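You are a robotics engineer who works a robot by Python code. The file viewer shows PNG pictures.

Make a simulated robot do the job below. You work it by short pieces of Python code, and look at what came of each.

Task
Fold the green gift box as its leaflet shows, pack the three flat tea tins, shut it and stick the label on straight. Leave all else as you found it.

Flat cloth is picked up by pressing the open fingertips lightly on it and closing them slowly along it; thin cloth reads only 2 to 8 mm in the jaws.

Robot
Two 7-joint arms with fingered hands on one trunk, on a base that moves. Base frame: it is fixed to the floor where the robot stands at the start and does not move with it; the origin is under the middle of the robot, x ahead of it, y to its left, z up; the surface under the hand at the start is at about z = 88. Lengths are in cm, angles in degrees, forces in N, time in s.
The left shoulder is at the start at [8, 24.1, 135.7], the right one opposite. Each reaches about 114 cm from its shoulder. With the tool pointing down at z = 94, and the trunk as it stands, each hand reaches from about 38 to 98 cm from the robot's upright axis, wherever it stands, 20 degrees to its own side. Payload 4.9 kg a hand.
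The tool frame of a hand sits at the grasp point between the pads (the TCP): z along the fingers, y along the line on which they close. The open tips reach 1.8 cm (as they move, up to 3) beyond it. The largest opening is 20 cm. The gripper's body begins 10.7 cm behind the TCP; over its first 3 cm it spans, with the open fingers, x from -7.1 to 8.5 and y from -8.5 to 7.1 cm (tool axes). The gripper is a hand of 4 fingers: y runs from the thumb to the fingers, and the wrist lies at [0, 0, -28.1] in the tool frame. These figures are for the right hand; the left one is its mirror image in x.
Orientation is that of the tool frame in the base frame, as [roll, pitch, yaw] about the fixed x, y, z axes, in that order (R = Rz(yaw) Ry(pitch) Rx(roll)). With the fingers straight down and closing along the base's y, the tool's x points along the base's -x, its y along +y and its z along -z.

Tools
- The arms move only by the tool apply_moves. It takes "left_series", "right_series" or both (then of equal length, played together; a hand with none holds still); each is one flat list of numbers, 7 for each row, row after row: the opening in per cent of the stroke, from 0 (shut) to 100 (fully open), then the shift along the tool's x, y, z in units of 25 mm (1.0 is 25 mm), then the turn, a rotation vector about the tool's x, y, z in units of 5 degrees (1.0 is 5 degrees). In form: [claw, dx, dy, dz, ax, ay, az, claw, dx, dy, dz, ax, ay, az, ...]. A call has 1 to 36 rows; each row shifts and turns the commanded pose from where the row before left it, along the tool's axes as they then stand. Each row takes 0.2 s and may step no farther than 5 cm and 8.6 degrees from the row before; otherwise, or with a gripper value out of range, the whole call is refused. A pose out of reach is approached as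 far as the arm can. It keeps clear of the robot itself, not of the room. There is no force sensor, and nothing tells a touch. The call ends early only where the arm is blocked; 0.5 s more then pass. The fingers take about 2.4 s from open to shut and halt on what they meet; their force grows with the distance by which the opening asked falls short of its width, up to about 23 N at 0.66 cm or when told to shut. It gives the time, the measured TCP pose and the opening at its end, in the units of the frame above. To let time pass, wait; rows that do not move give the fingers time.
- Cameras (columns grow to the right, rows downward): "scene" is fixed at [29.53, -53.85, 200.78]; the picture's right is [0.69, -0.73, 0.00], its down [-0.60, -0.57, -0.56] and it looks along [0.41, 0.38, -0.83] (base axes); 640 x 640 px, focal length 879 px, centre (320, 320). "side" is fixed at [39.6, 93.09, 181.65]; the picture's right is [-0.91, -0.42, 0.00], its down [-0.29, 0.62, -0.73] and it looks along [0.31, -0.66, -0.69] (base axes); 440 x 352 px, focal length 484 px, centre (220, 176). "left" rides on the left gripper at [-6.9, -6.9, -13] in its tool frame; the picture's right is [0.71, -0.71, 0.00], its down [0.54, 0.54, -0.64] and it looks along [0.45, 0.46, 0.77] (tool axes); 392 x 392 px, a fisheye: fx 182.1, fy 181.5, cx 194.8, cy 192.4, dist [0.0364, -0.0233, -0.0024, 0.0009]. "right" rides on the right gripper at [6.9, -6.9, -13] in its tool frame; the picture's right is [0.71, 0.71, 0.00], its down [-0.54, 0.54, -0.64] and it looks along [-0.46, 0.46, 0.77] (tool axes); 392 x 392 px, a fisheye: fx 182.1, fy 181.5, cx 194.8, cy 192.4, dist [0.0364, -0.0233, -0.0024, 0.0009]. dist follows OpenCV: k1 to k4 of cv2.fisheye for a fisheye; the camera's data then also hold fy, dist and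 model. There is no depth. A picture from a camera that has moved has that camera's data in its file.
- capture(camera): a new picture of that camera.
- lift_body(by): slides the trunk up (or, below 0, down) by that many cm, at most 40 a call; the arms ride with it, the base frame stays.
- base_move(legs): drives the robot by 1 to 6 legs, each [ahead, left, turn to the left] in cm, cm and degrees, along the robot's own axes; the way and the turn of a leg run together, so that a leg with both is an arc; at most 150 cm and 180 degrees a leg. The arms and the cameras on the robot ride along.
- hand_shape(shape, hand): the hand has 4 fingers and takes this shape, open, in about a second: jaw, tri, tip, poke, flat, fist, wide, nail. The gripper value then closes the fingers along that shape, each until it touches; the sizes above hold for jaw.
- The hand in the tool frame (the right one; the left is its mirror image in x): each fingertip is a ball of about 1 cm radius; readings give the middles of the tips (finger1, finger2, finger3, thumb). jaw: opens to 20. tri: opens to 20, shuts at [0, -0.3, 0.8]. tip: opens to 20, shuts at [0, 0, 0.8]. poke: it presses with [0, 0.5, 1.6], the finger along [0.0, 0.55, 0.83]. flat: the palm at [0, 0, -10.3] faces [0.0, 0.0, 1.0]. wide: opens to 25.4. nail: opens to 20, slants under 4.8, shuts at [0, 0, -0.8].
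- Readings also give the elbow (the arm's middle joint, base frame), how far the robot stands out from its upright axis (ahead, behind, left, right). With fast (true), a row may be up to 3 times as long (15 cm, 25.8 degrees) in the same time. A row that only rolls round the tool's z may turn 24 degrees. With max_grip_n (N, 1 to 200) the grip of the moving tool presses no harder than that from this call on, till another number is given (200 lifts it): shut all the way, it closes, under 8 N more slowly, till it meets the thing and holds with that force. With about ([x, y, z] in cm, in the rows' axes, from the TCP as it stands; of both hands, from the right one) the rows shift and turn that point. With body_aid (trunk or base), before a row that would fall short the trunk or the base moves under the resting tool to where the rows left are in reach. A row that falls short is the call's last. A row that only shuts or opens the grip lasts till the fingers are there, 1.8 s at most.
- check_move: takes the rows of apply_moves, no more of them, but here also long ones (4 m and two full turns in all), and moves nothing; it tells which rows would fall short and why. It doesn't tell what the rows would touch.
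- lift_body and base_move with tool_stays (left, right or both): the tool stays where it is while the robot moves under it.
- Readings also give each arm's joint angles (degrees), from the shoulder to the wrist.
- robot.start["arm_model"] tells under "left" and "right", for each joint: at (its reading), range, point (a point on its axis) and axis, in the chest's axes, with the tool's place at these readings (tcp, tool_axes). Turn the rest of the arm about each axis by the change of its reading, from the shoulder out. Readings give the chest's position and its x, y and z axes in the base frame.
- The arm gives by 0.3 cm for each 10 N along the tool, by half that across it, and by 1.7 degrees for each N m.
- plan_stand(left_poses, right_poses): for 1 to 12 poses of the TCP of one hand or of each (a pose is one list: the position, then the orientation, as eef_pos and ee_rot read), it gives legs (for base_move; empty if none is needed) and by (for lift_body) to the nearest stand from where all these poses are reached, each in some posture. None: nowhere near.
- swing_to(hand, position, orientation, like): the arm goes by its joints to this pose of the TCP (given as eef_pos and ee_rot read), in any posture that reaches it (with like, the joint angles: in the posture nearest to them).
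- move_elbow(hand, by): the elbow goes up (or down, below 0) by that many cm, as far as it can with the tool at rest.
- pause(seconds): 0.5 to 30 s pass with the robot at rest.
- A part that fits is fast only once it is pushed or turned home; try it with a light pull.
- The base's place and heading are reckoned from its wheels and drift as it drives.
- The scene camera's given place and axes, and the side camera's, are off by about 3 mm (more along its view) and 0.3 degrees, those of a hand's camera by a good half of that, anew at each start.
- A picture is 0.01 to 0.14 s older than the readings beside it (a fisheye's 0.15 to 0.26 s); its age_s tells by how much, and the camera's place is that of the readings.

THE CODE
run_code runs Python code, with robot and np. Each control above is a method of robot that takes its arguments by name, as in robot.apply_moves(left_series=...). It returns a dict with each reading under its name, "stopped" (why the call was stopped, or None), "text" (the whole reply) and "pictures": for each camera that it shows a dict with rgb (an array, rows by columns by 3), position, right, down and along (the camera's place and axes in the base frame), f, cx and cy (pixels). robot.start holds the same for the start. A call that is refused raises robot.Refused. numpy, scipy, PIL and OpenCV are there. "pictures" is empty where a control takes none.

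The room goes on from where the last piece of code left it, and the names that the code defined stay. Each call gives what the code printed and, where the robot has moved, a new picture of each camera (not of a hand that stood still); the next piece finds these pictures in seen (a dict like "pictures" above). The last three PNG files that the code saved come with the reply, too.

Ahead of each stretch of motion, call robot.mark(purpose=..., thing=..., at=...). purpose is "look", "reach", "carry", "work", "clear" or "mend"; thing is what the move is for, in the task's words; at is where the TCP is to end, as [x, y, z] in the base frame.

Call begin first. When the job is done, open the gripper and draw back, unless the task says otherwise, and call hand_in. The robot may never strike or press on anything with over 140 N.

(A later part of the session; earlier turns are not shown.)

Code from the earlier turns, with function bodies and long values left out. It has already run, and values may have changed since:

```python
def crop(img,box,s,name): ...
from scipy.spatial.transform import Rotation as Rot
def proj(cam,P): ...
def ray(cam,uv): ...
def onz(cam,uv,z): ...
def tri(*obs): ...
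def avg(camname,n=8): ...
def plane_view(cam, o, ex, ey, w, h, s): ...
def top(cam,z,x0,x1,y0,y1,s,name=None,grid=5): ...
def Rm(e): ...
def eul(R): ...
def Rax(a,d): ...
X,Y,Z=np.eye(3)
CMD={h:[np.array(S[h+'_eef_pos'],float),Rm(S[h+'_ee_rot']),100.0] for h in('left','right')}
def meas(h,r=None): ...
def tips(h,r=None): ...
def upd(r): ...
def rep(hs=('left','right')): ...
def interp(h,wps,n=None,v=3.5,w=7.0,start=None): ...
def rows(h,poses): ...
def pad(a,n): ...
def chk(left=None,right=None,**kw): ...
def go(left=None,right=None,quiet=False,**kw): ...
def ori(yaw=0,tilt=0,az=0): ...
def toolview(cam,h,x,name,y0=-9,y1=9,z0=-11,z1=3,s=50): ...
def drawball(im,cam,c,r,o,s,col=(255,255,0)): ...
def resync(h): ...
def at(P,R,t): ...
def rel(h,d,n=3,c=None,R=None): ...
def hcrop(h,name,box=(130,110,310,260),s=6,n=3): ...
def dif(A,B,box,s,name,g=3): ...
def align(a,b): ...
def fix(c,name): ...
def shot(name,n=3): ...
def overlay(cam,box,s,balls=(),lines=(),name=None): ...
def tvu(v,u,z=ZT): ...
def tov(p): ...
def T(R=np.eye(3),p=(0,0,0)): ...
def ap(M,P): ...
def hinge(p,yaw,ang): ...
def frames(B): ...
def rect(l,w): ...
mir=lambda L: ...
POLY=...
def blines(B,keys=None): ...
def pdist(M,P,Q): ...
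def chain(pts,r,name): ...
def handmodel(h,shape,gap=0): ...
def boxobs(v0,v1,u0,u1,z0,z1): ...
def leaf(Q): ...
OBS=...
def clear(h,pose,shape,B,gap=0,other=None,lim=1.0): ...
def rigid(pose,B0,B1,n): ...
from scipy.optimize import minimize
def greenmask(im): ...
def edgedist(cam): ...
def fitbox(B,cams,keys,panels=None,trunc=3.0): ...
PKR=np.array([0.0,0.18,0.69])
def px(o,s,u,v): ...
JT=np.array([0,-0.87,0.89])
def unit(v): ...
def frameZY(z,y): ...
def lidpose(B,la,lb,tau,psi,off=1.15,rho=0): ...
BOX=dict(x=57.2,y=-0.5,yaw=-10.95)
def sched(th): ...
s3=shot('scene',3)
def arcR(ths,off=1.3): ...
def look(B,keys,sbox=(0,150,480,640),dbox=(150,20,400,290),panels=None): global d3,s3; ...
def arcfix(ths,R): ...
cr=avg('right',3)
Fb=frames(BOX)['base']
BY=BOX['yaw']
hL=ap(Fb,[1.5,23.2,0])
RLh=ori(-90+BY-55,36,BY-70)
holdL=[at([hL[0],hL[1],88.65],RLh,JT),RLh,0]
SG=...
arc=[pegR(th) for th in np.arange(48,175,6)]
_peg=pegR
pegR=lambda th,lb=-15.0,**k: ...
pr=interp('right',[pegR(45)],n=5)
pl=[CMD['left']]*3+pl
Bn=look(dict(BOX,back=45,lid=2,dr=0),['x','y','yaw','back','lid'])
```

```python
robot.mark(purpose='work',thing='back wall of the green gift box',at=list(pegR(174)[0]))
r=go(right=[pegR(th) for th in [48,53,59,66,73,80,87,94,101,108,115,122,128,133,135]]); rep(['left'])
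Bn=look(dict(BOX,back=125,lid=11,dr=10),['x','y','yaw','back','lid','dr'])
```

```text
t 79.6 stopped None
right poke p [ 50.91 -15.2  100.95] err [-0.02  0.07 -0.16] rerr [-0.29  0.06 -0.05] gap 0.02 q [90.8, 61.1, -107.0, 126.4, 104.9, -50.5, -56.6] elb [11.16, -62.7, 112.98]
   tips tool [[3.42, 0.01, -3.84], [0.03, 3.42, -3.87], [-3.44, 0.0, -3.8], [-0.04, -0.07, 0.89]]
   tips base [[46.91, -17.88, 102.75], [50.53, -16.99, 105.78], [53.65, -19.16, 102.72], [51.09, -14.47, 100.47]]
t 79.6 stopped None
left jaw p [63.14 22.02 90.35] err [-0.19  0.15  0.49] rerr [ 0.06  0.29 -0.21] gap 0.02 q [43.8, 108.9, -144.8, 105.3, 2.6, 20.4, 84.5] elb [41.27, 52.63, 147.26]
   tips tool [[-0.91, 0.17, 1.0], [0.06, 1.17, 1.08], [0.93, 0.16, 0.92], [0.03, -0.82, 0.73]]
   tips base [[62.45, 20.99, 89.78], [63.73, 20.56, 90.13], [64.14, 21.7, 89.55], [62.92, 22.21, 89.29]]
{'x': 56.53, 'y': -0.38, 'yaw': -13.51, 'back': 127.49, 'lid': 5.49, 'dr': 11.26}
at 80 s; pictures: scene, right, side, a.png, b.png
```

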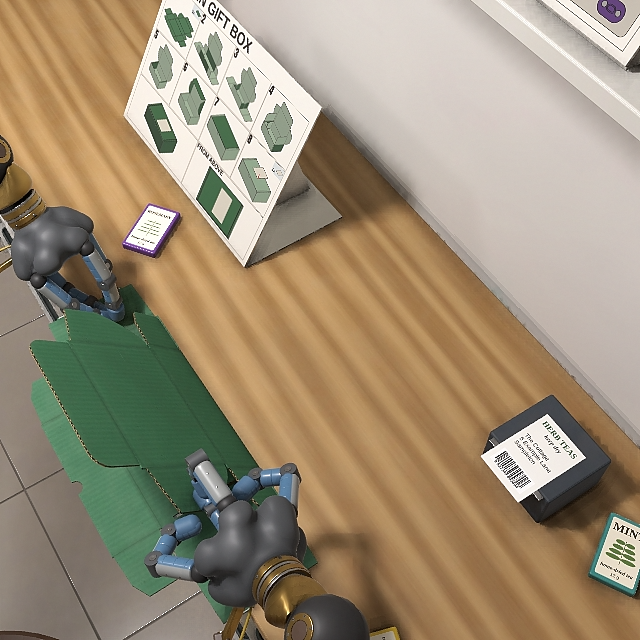

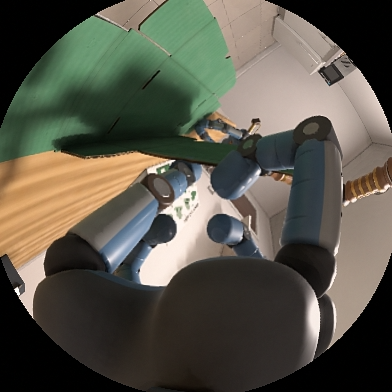

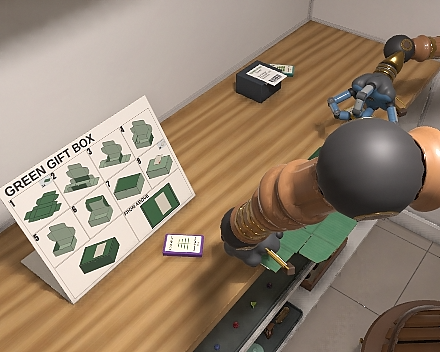

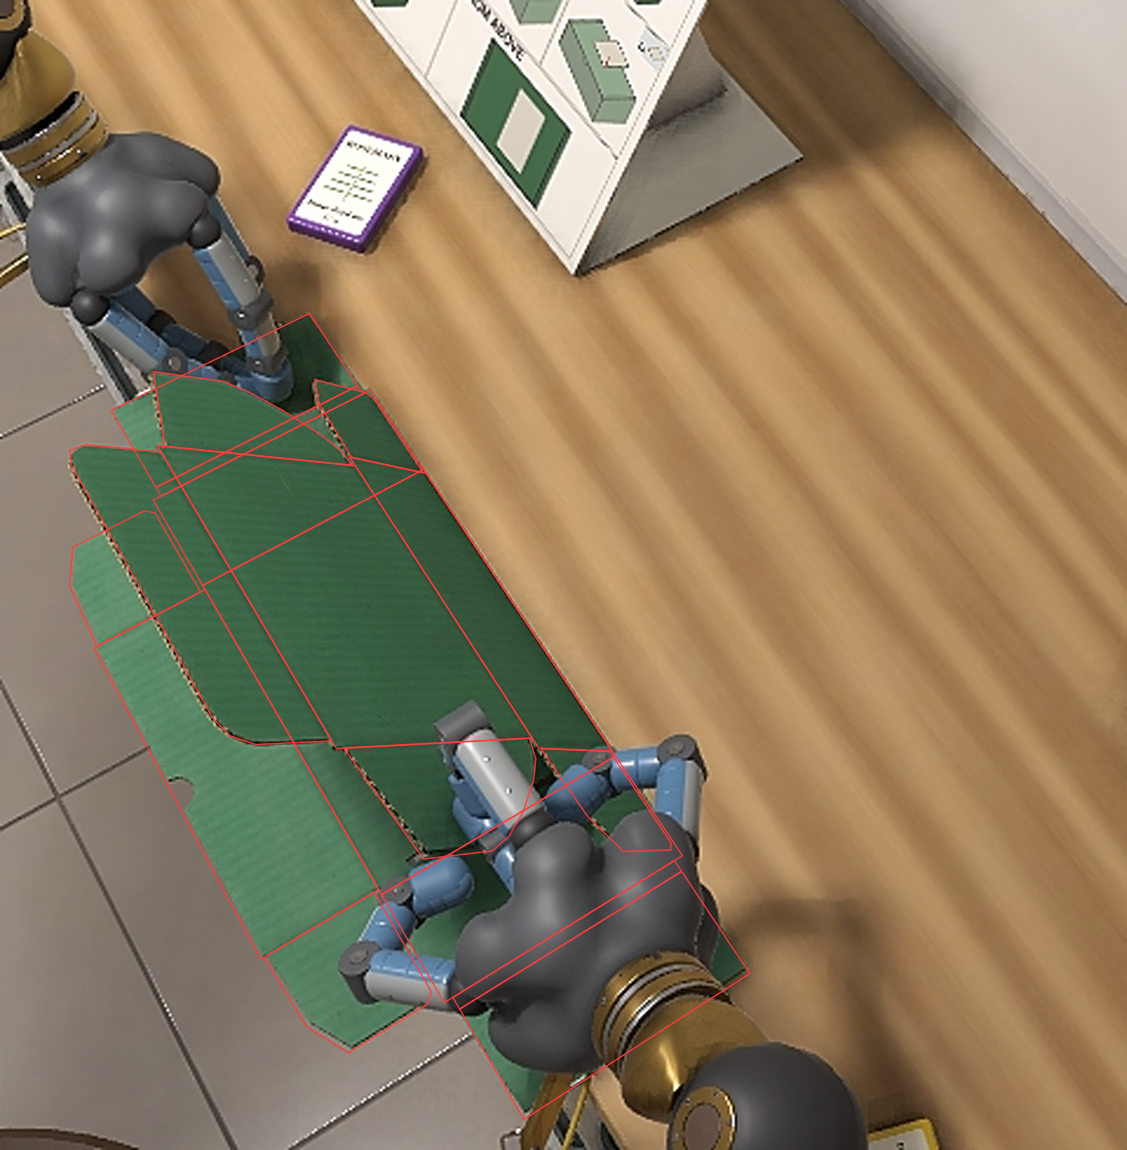

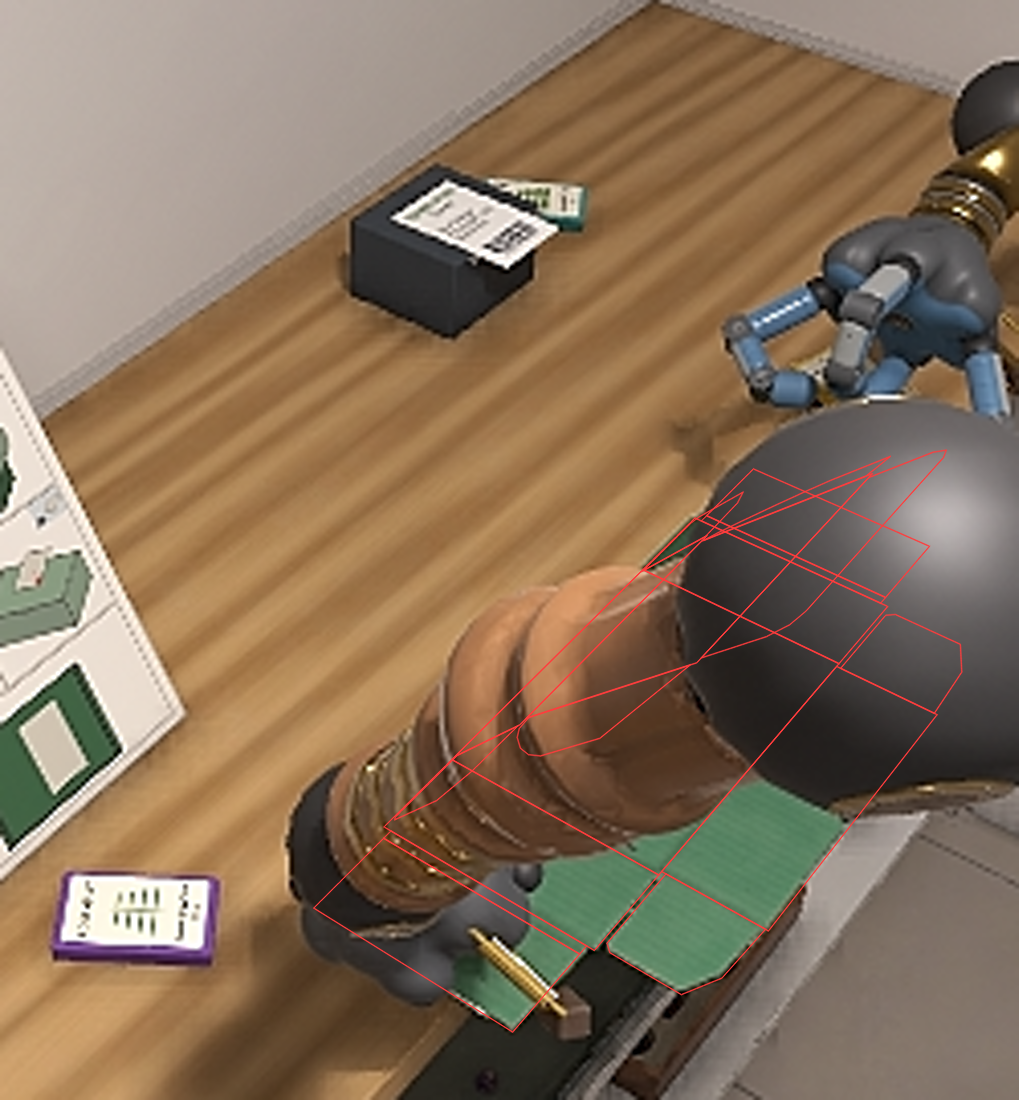

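```python
BOX=dict(x=56.53,y=-0.38,yaw=-13.5); BY=BOX['yaw']
ths=[135,140,146,152,158,164,169,173,175]
r=go(right=[pegR(th,la=np.interp(th,[135,175],[9.2,8.3])) for th in ths]); rep(['left'])
Bn=look(dict(BOX,back=168,lid=6,dr=10),['x','y','yaw','back','lid','dr'])
cl=avg('left',3); overlay(cl,(0,0,260,260),4,lines=blines(Bn),name='b.png')
cr=avg('right',3); overlay(cr,(30,0,392,280),3,lines=blines(Bn),name='c.png')
```

```text
t 81.8 stopped None
right poke p [ 45.29 -13.93  91.  ] err [-0.09 -0.17 -0.07] rerr [-0.02 -0.1  -0.3 ] gap 0.02 q [88.1, 65.6, -120.1, 133.3, 74.6, -46.9, -33.0] elb [12.82, -63.93, 115.66]
   tips tool [[3.42, 0.01, -3.84], [0.03, 3.42, -3.87], [-3.44, 0.0, -3.8], [0.03, -0.05, 0.8]]
   tips base [[41.32, -15.74, 93.72], [45.18, -14.23, 96.15], [47.99, -17.36, 93.69], [45.39, -13.41, 90.4]]
t 81.8 stopped None
left jaw p [63.17 22.02 90.35] err [-0.16  0.15  0.49] rerr [-0.03  0.25 -0.09] gap 0.02 q [43.8, 108.8, -144.8, 105.1, 2.5, 20.3, 84.4] elb [41.27, 52.63, 147.26]
   tips tool [[-0.91, 0.17, 1.0], [0.06, 1.17, 1.08], [0.93, 0.16, 0.92], [0.03, -0.82, 0.73]]
   tips base [[62.48, 20.99, 89.78], [63.76, 20.56, 90.13], [64.17, 21.7, 89.55], [62.95, 22.21, 89.29]]
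{'x': 56.27, 'y': -0.28, 'yaw': -14.08, 'back': 243.1, 'lid': -43.46, 'dr': -62.67}
at 82 s; pictures: scene, right, side, a.png, b.png, c.png
```

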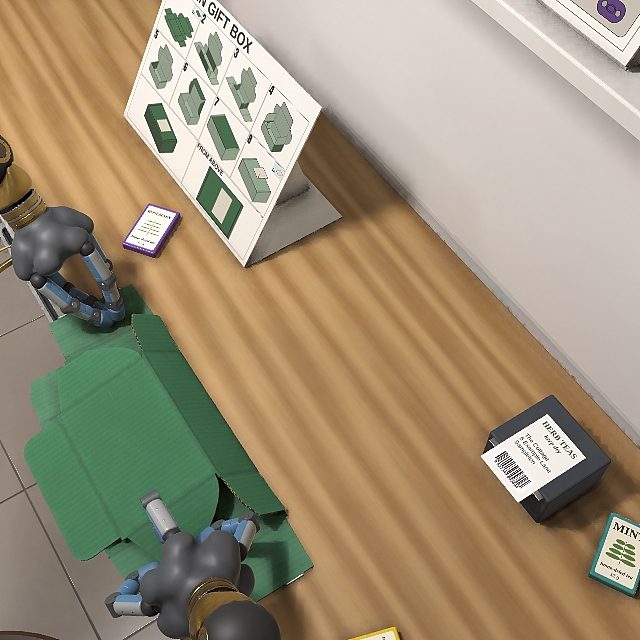

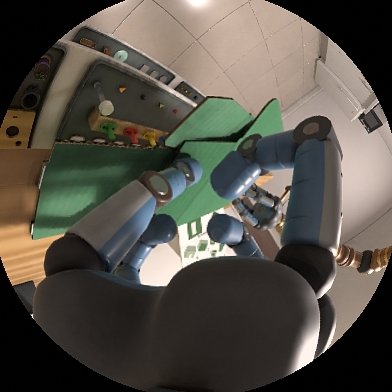

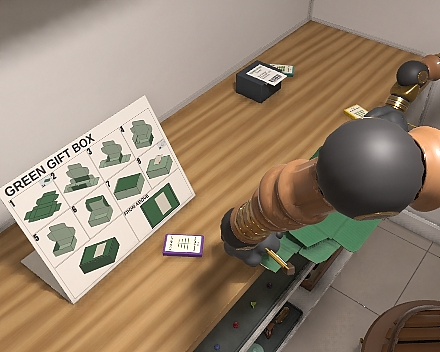

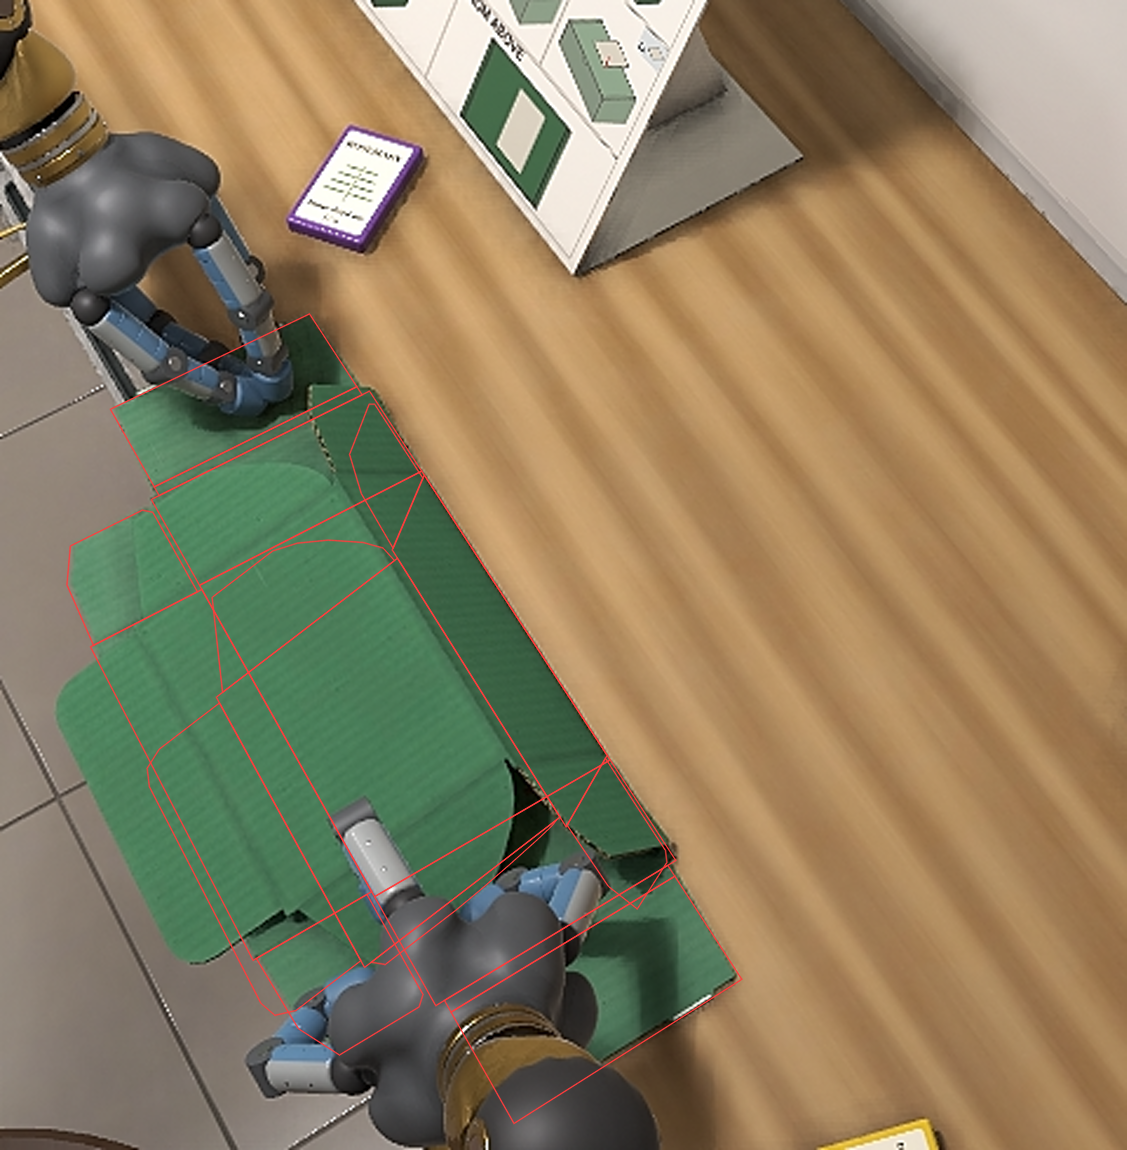

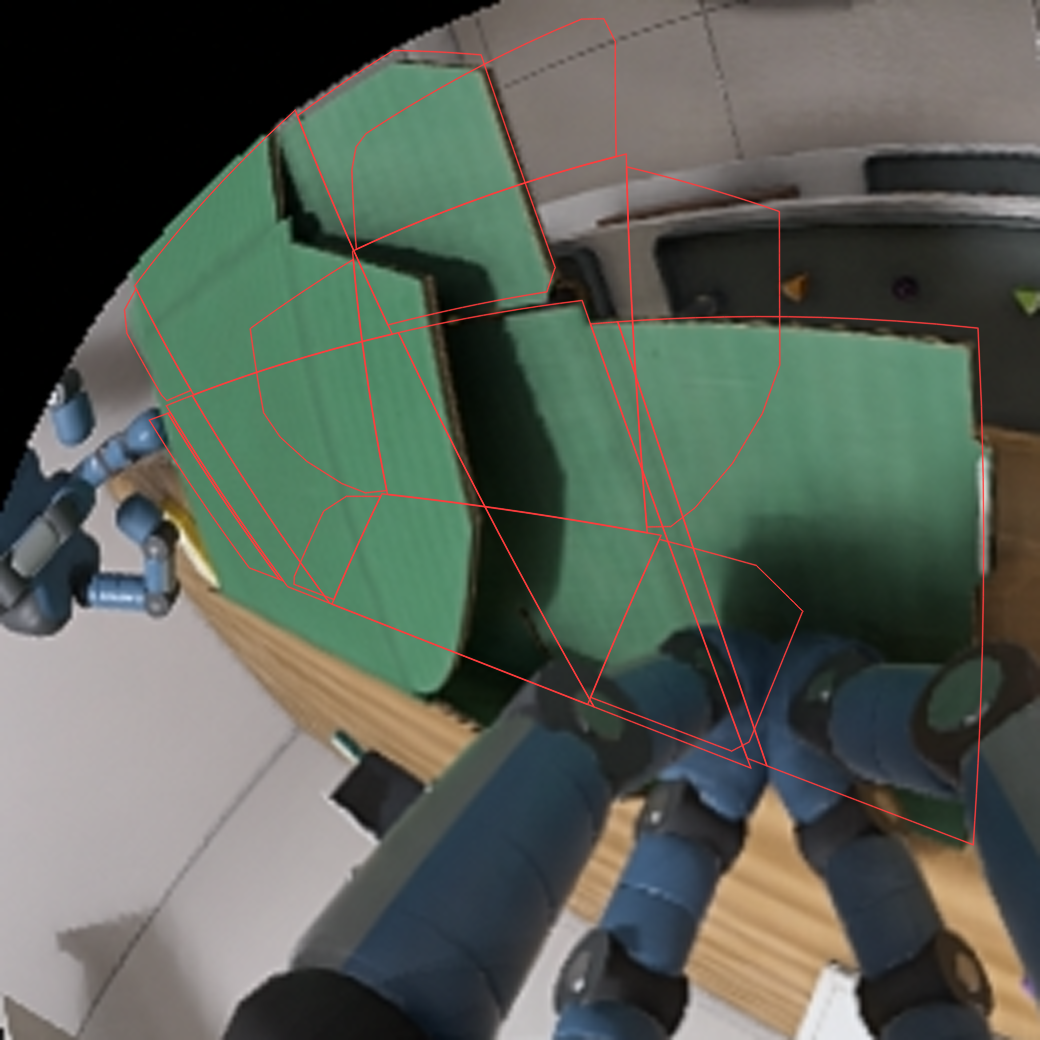

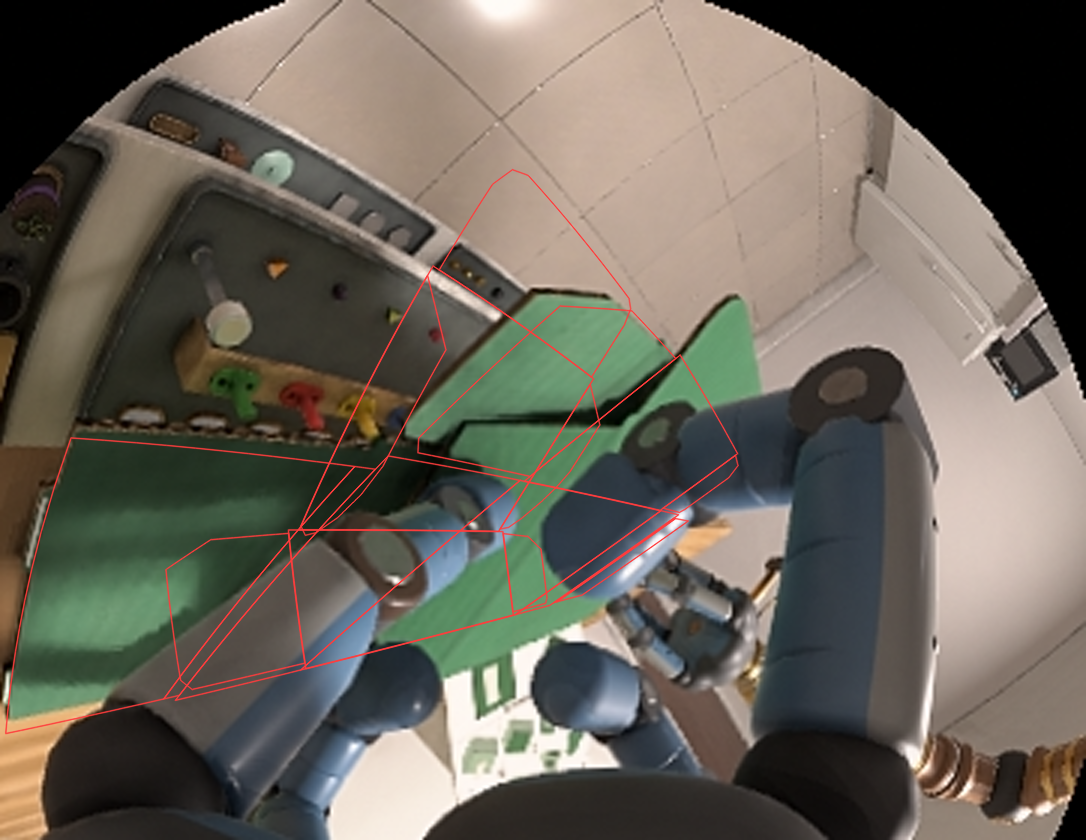

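```python
BOX=dict(x=56.27,y=-0.28,yaw=-14.08); BY=BOX['yaw']
Bn=fitbox(dict(BOX,back=133,lid=66,tuck=-10,dr=5,front=-3),[s3,cl],['back','lid','tuck','front'],trunc=2.0); print(Bn)
overlay(s3,(0,270,340,640),3,lines=blines(Bn),name='a.png'); overlay(cl,(0,0,260,260),4,lines=blines(Bn),name='b.png')
crop(s3['rgb'],(0,270,340,640),3,'c.png')
```

```text
{'x': 56.27, 'y': -0.28, 'yaw': -14.08, 'back': 137.8, 'lid': 57.0, 'tuck': -0.11, 'dr': 5, 'front': 10.32}
at 82 s; pictures: a.png, b.png, c.png
```

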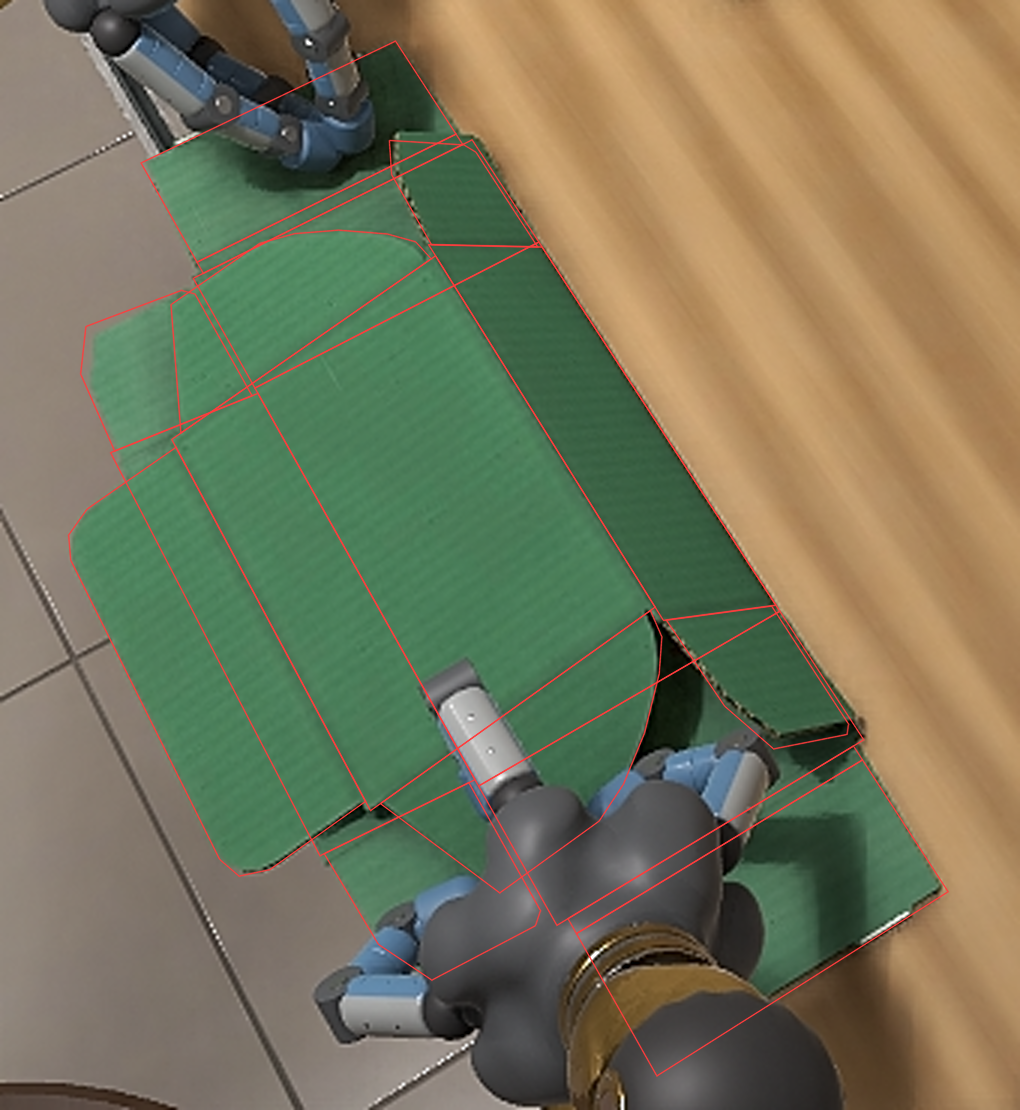

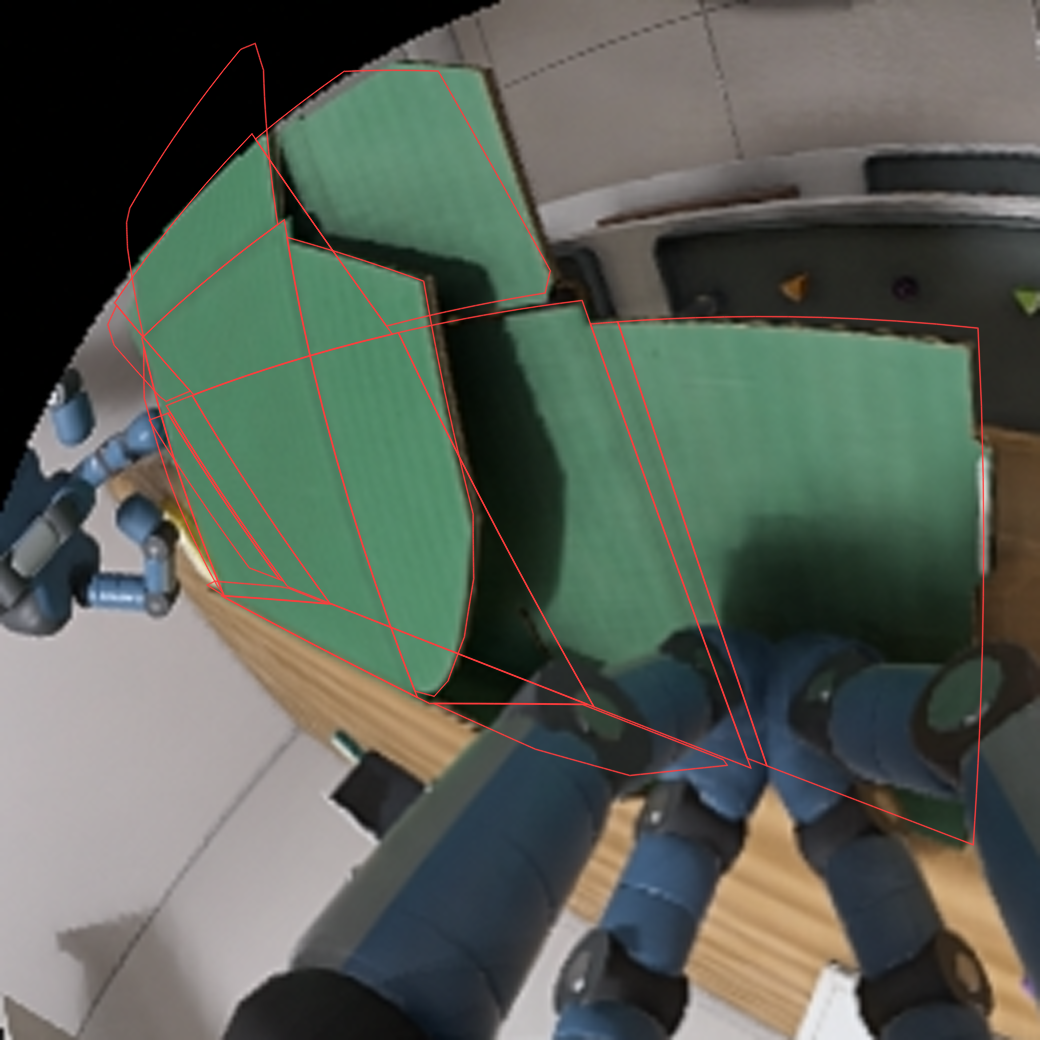

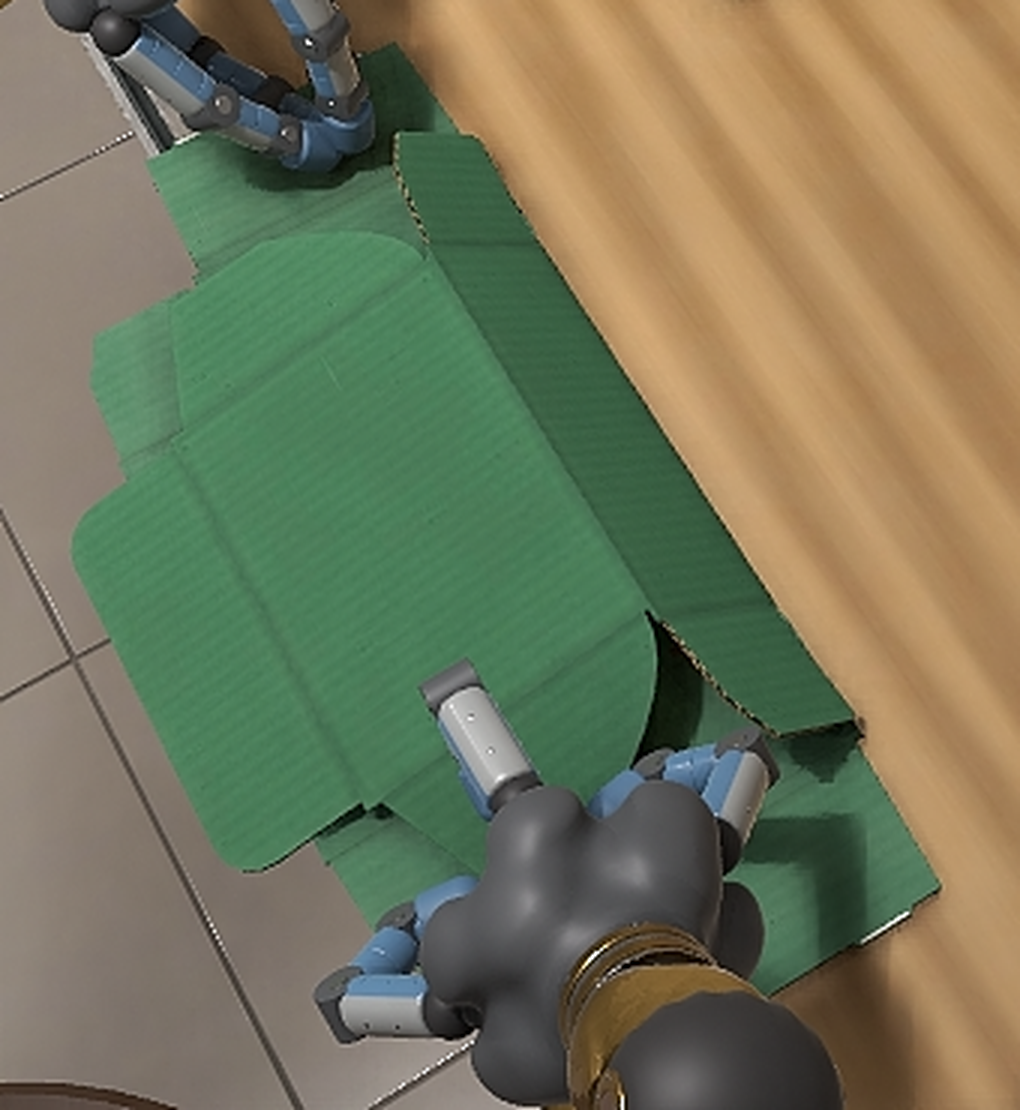

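```python
robot.mark(purpose='clear',thing='lid of the green gift box',at=list(pegR(85)[0]))
ths=[172,166,159,152,145,138,131,124,117,110,103,96,90,86]
r=go(right=[pegR(th,la=np.interp(th,[135,175],[9.0,8.3])) for th in ths])
Bn=look(dict(BOX,back=75,lid=20),['x','y','yaw','back','lid','dr'])
print(ap(np.linalg.inv(frames(Bn)['lid']),tips('right')[3]))
cr=avg('right',3); crop(cr['rgb'],(80,50,340,310),4,'c.png')
```

```text
t 85.0 stopped None
right poke p [ 62.27 -18.24 104.22] err [-0.   -0.27  0.06] rerr [-0.18 -0.16 -0.22] gap 0.02 q [85.1, 44.9, -94.1, 103.8, 127.2, -58.8, -80.3] elb [14.85, -54.67, 104.26]
   tips tool [[3.42, 0.01, -3.84], [0.03, 3.42, -3.87], [-3.44, 0.0, -3.8], [-0.02, -0.01, 0.75]]
   tips base [[58.01, -21.11, 104.43], [61.32, -21.79, 107.85], [64.67, -22.77, 104.44], [62.47, -17.52, 104.17]]
{'x': 56.44, 'y': -0.18, 'yaw': -14.13, 'back': 71.39, 'lid': 30.88, 'dr': 5.23}
[  8.91 -15.34  -1.94]
at 85 s; pictures: scene, right, side, a.png, b.png, c.png
```

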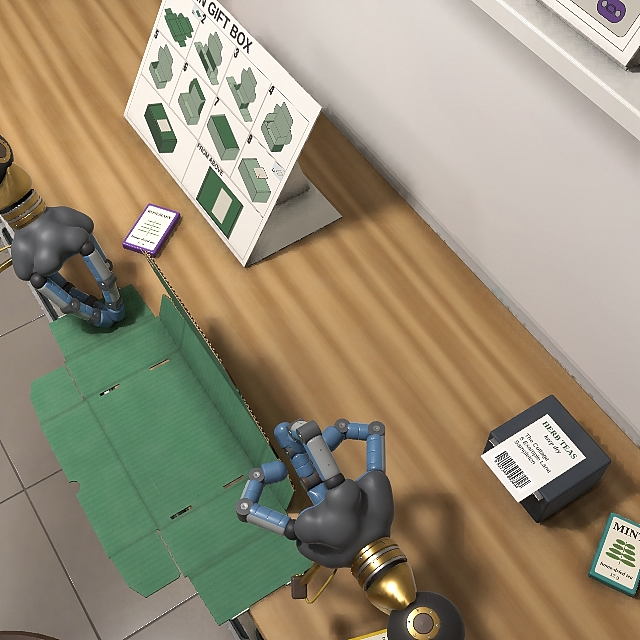

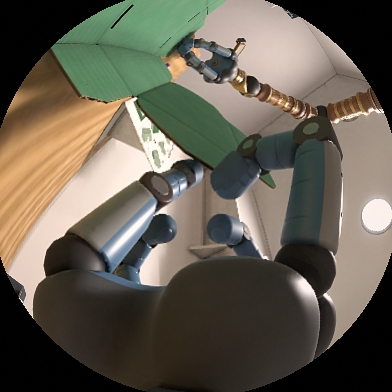

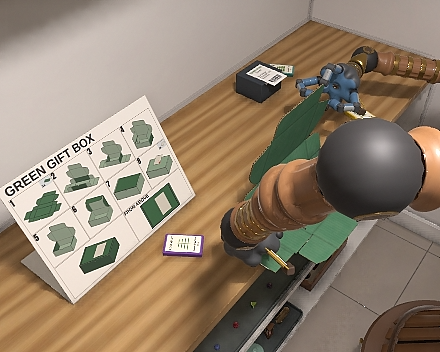

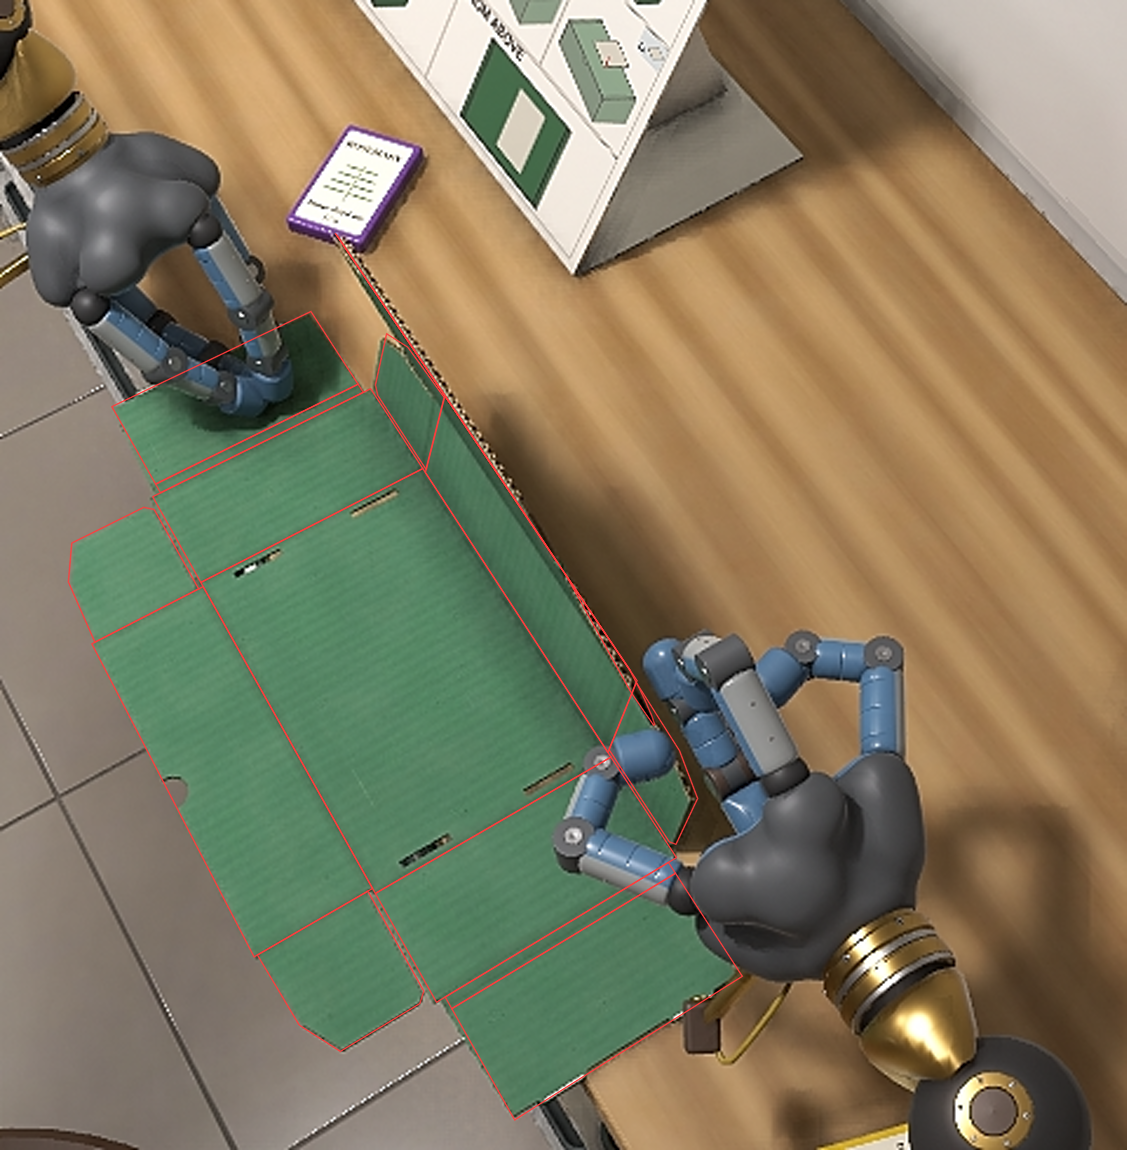

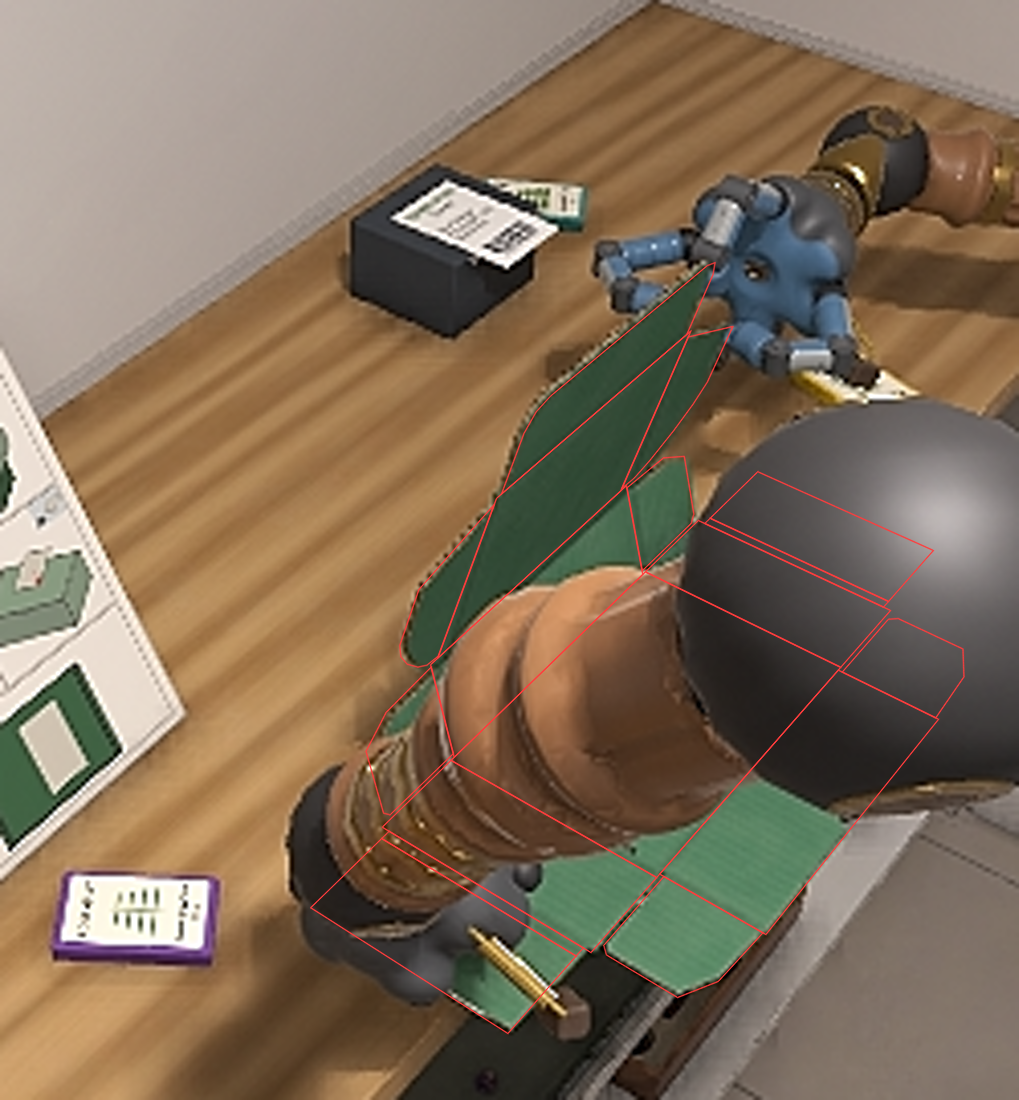

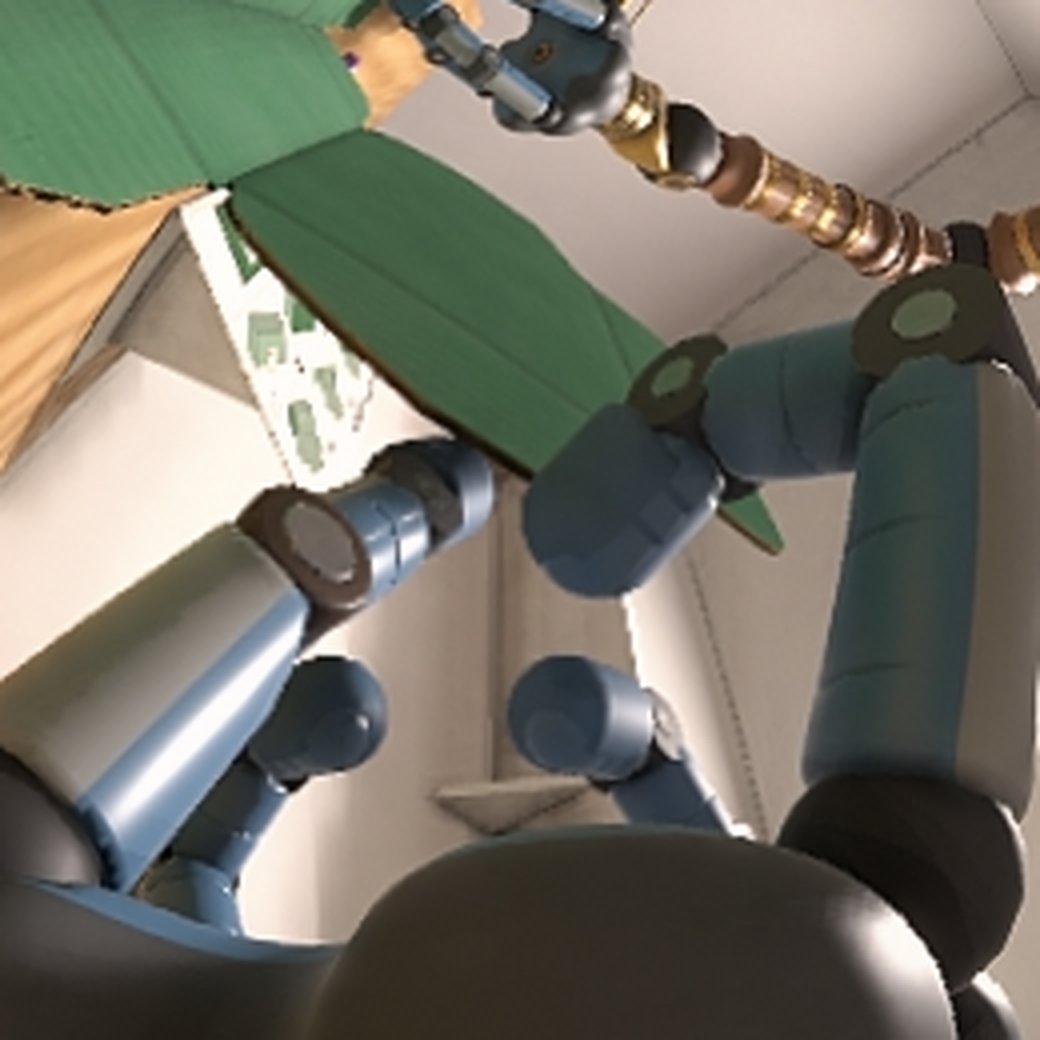

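```python
BOX=dict(x=56.4,y=-0.2,yaw=-14.1,back=71.4,lid=31,dr=4); BY=BOX['yaw']; Fb=frames(BOX)['base']
AH,BH=Fb[:3,0],Fb[:3,1]
def bp(a,b,h=0,B=None): return ap(frames(B or BOX)['base'],[a,b,h-0.1])
def hori(az,tilt,yaw=None,B=None):
    """fingers swung by tilt toward azimuth az (box frame: 0 = back, 90 = left); thumb lowest unless yaw is given"""
    by=(B or BOX)['yaw']; return ori(by-90+(az if yaw is None else yaw),tilt,by+az)
def cone(a,b,R,press=0.6):
    T4=np.array([[.95,0,.9],[0,.95,.9],[-.95,0,.9],[0,-.95,.9]]); low=(T4@R.T)[:,2].min(); c=R@np.array([0,0,.9])
    p=bp(a,b)-c; p[2]=89.3-press-low; return [p,R,0]
def short(s,skip=()): return ' '.join(w for w in s.split() if not any(k in w for k in skip))
for a,tl,yw,az in((1.2,42,-45,-85),(1.0,38,-45,-80),(1.0,45,-45,-80),(1.5,45,-45,-72)):
    hl=cone(a,3,hori(az,tl,yw))
    print(a,tl,yw,az,short(clear('left',hl,'jaw',dict(BOX,front=137),lim=1.6),('base','table')))
holdL=cone(1.0,3,hori(-80,45,-45))
def frontpose(th,r=None,b=-8.0):
    r=r or np.interp(th,[0,60,135],[6.0,5.9,6.0])
    M=frames(dict(BOX,front=th))['front']; tilt=np.interp(th,[0,45,90,135],[44,40,32,28]); az=np.interp(th,[0,45,90,135],[15,18,30,55]); yaw=np.interp(th,[0,135],[15,22])
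    R=hori(az,tilt,yaw); return [at(ap(M,[r,-b,-1.15]),R,PKR),R,100]
for th in(-5,0,20,45,70,90,110,137):
    print(th,frontpose(th)[0],clear('right',frontpose(th),'poke',dict(BOX,front=max(th,0)),other=('left',holdL,'jaw',0),lim=1.0))
q0=frontpose(-9); pre=[q0[0]-AH*3.6,q0[1],100]
p0,R0,_=CMD['right']
pr=interp('right',[(p0-BH*5,R0,100),(at(bp(-6,-22,13),hori(55,55),PKR),hori(55,55),100),(pre[0]+[-1,-2,5],hori(20,44),100),pre,q0],n=22)
print([clear('right',q,'poke',BOX,other=('left',holdL,'jaw',0),lim=0.7) for q in pr])
pl=interp('left',[(CMD['left'][0]+[0,-.5,3],CMD['left'][1],0),(holdL[0]+BH*2+Z*3.2,holdL[1],0),holdL],n=12)
print([short(clear('left',q,'jaw',BOX,lim=0.8),('table',)) for q in pl])
arc=[frontpose(th) for th in np.arange(0,138,11)]
chk(pl,pr+arc)
```

```text
1.2 42 -45 -85 f1/front:0.0 th/front:-1.3 body/lid:0.9 th/efl:-0.8 body/efl:1.0 body/dl:0.7
1.0 38 -45 -80 f1/front:-0.4 th/front:-1.2 body/lid:1.6 th/efl:-0.1 body/efl:1.4 body/dl:1.5
1.0 45 -45 -80 f1/front:-0.5 th/front:-1.3 th/efl:-0.8 body/efl:-0.0
1.5 45 -45 -72 f1/front:-0.6 th/front:-1.2 th/efl:-0.8 body/efl:-0.2
-5 [40.64 -4.65 86.8 ] f3_tip/front:0.6 th/front:-0.3 th_tip/front:-0.1 f3/efr:-0.4 f3_tip/efr:-0.0
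0 [40.52 -4.62 87.32] th/front:-0.4 th_tip/front:-0.6 f3/efr:0.1 f3_tip/efr:0.5
20 [40.53 -4.63 89.45] f3_tip/front:0.9 th/front:0.1 th_tip/front:-0.1 f3/efr:-0.1 f3_tip/efr:0.4
45 [41.51 -4.89 91.89] th/front:0.7 th_tip/front:-0.0 f3/efr:0.0 f3_tip/efr:0.5
70 [43.39 -5.4  93.72] th_tip/front:-0.0 f3/efr:0.1 f3_tip/efr:0.7
90 [45.32 -5.9  94.53] th_tip/front:-0.0 f3/efr:0.4
110 [47.41 -6.48 94.61] th_tip/front:-0.0 f3/efr:0.4
137 [50.03 -7.18 93.57] th_tip/front:-0.0 f3/efr:0.6
['', '', '', '', '', '', '', '', '', '', '', '', '', '', '', '', '', '', '', '', 'f3/efr:0.4', 'f3_tip/front:0.2 th/front:-0.0 th_tip/front:0.3 f3/efr:-0.8 f3_tip/efr:-0.5']
['th_tip/il:0.8', '', '', '', '', '', '', '', '', '', 'th_tip/base:0.7', 'f1_tip/base:0.5 f2_tip/base:0.7 f3_tip/base:-0.3 th/base:0.7 th_tip/base:-0.5']
right hand would fall short: row 10, 11, 12, 13, 14, 15, 16, 17, 18, 26, 27 (row 10: joint 1, 4 at its end (1 is at the shoulder); short by 0.5 cm and 1.0 degrees; another posture of the arm reaches the last pose; with body_aid the robot looks for a place from which the rows are in reach)
left fingertips at the last pose, as now bent (base frame): [[57.4, 2.0, 89.6], [58.7, 1.7, 89.7], [59.0, 2.7, 88.9], [57.7, 3.2, 88.9]]
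right fingertips at the last pose, as now bent (base frame): [[47.6, -5.0, 98.1], [51.3, -8.0, 98.7], [48.9, -11.6, 96.4], [49.9, -6.9, 93.2]]
at 85 s; pictures: scene, side
```

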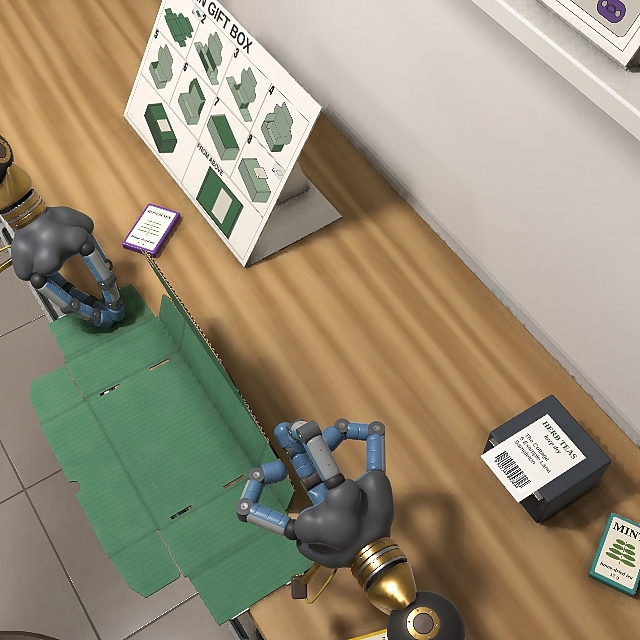

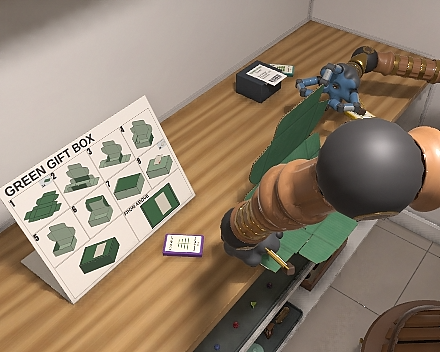

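```python
_HM={}
def hm(h,shape,gap=0):
    k=(h,shape,round(gap,1))
    if k not in _HM: H,N=handmodel(h,shape,gap); _HM[k]=(H,np.array(N))
    return _HM[k]
def spheres(h,pose,shape,gap=0):
    H,N=hm(h,shape,gap); return pose[0]+H[:,:3]@pose[1].T,H[:,3],N
def pen(h,pose,shape,Fs,allow=(),gap=0,others=(),margin=1.2):
    Q,r,N=spheres(h,pose,shape,gap); c=0
    for F in Fs:
        for k in POLY:
            d=pdist(F[k],POLY[k],Q)-r; m=np.full(len(d),margin)
            for n,kk in allow:
                if kk==k: m[np.char.startswith(N,n)]=-0.1
            c+=np.sum(np.maximum(m-d,0)**2)
    for k,f in OBS.items():
        d=f(Q)-r; m=np.full(len(d),margin)
        for n,kk in allow:
            if kk==k: m[np.char.startswith(N,n)]=-1
        c+=np.sum(np.maximum(m-d,0)**2)
    for Q2,r2,_ in others:
        d=(np.linalg.norm(Q[:,None]-Q2[None],axis=2)-r2).min(1)-r; c+=np.sum(np.maximum(4.0-d,0)**2)*0.3
    return c
def optori(h,shape,mk,R0,Bs,allow=(),others=(),w=0.002,gap=0,extra=0,wx=0.3,margin=1.2):
    Fs=[frames(B) for B in Bs]
    def cost(x):
        R=Rot.from_rotvec(np.radians(x[:3])).as_matrix()@R0
        return pen(h,mk(R,*x[3:]),shape,Fs,allow,gap,others,margin)+w*x[:3]@x[:3]+wx*x[3:]@x[3:]
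    n=3+extra; x=minimize(cost,np.zeros(n),method='Nelder-Mead',options=dict(initial_simplex=np.vstack([np.zeros(n),np.diag([10]*3+[0.7]*extra)]),xatol=0.3,fatol=0.005,maxfev=250)).x
    return mk(Rot.from_rotvec(np.radians(x[:3])).as_matrix()@R0,*x[3:]),x
def desc(R,B=None):
    by=(B or BOX)['yaw']; z=R[:,2]; tilt=np.degrees(np.arccos(-z[2])); az=np.degrees(np.arctan2(z[1],z[0]))
    R0=ori(0,tilt,az).T@R; yaw=-np.degrees(np.arctan2(R0[1,0],R0[0,0])); return np.round([(az-by+180)%360-180,tilt,(yaw+90-by+180)%360-180],0)
print(desc(hori(30,40,10)))
TIPS=[(f,k) for f in('f1_tip','f2_tip','f3_tip','th_tip') for k in('base','table')]
for az,tl,yw in((-80,25,-45),(-70,20,-45)):
    hl,x=optori('left','jaw',lambda R,da,db:cone(2.6+da,5.5+db,R,press=0),hori(az,tl,yw),[dict(BOX,front=137),dict(BOX,front=115)],TIPS,[spheres('right',frontpose(137),'poke')],extra=2)
    print(x,desc(hl[1]),short(clear('left',hl,'jaw',dict(BOX,front=137),other=('right',frontpose(137),'poke',0),lim=1.5),('base','table')))
```

```text
[30. 40. 10.]
[  7.09 -17.53  -1.19   1.39  -0.11] [-38.  23. -50.] f1/front:0.9 th/front:0.8 body/lid:1.0 th/efl:1.4 body/dl:1.1
[  3.87 -13.9   -1.37   1.44   0.1 ] [-34.  22. -49.] f1/front:0.9 th/front:0.8 body/lid:1.0 th/efl:1.5 body/dl:1.2
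at 85 s; pictures: none, as the robot has not moved
```

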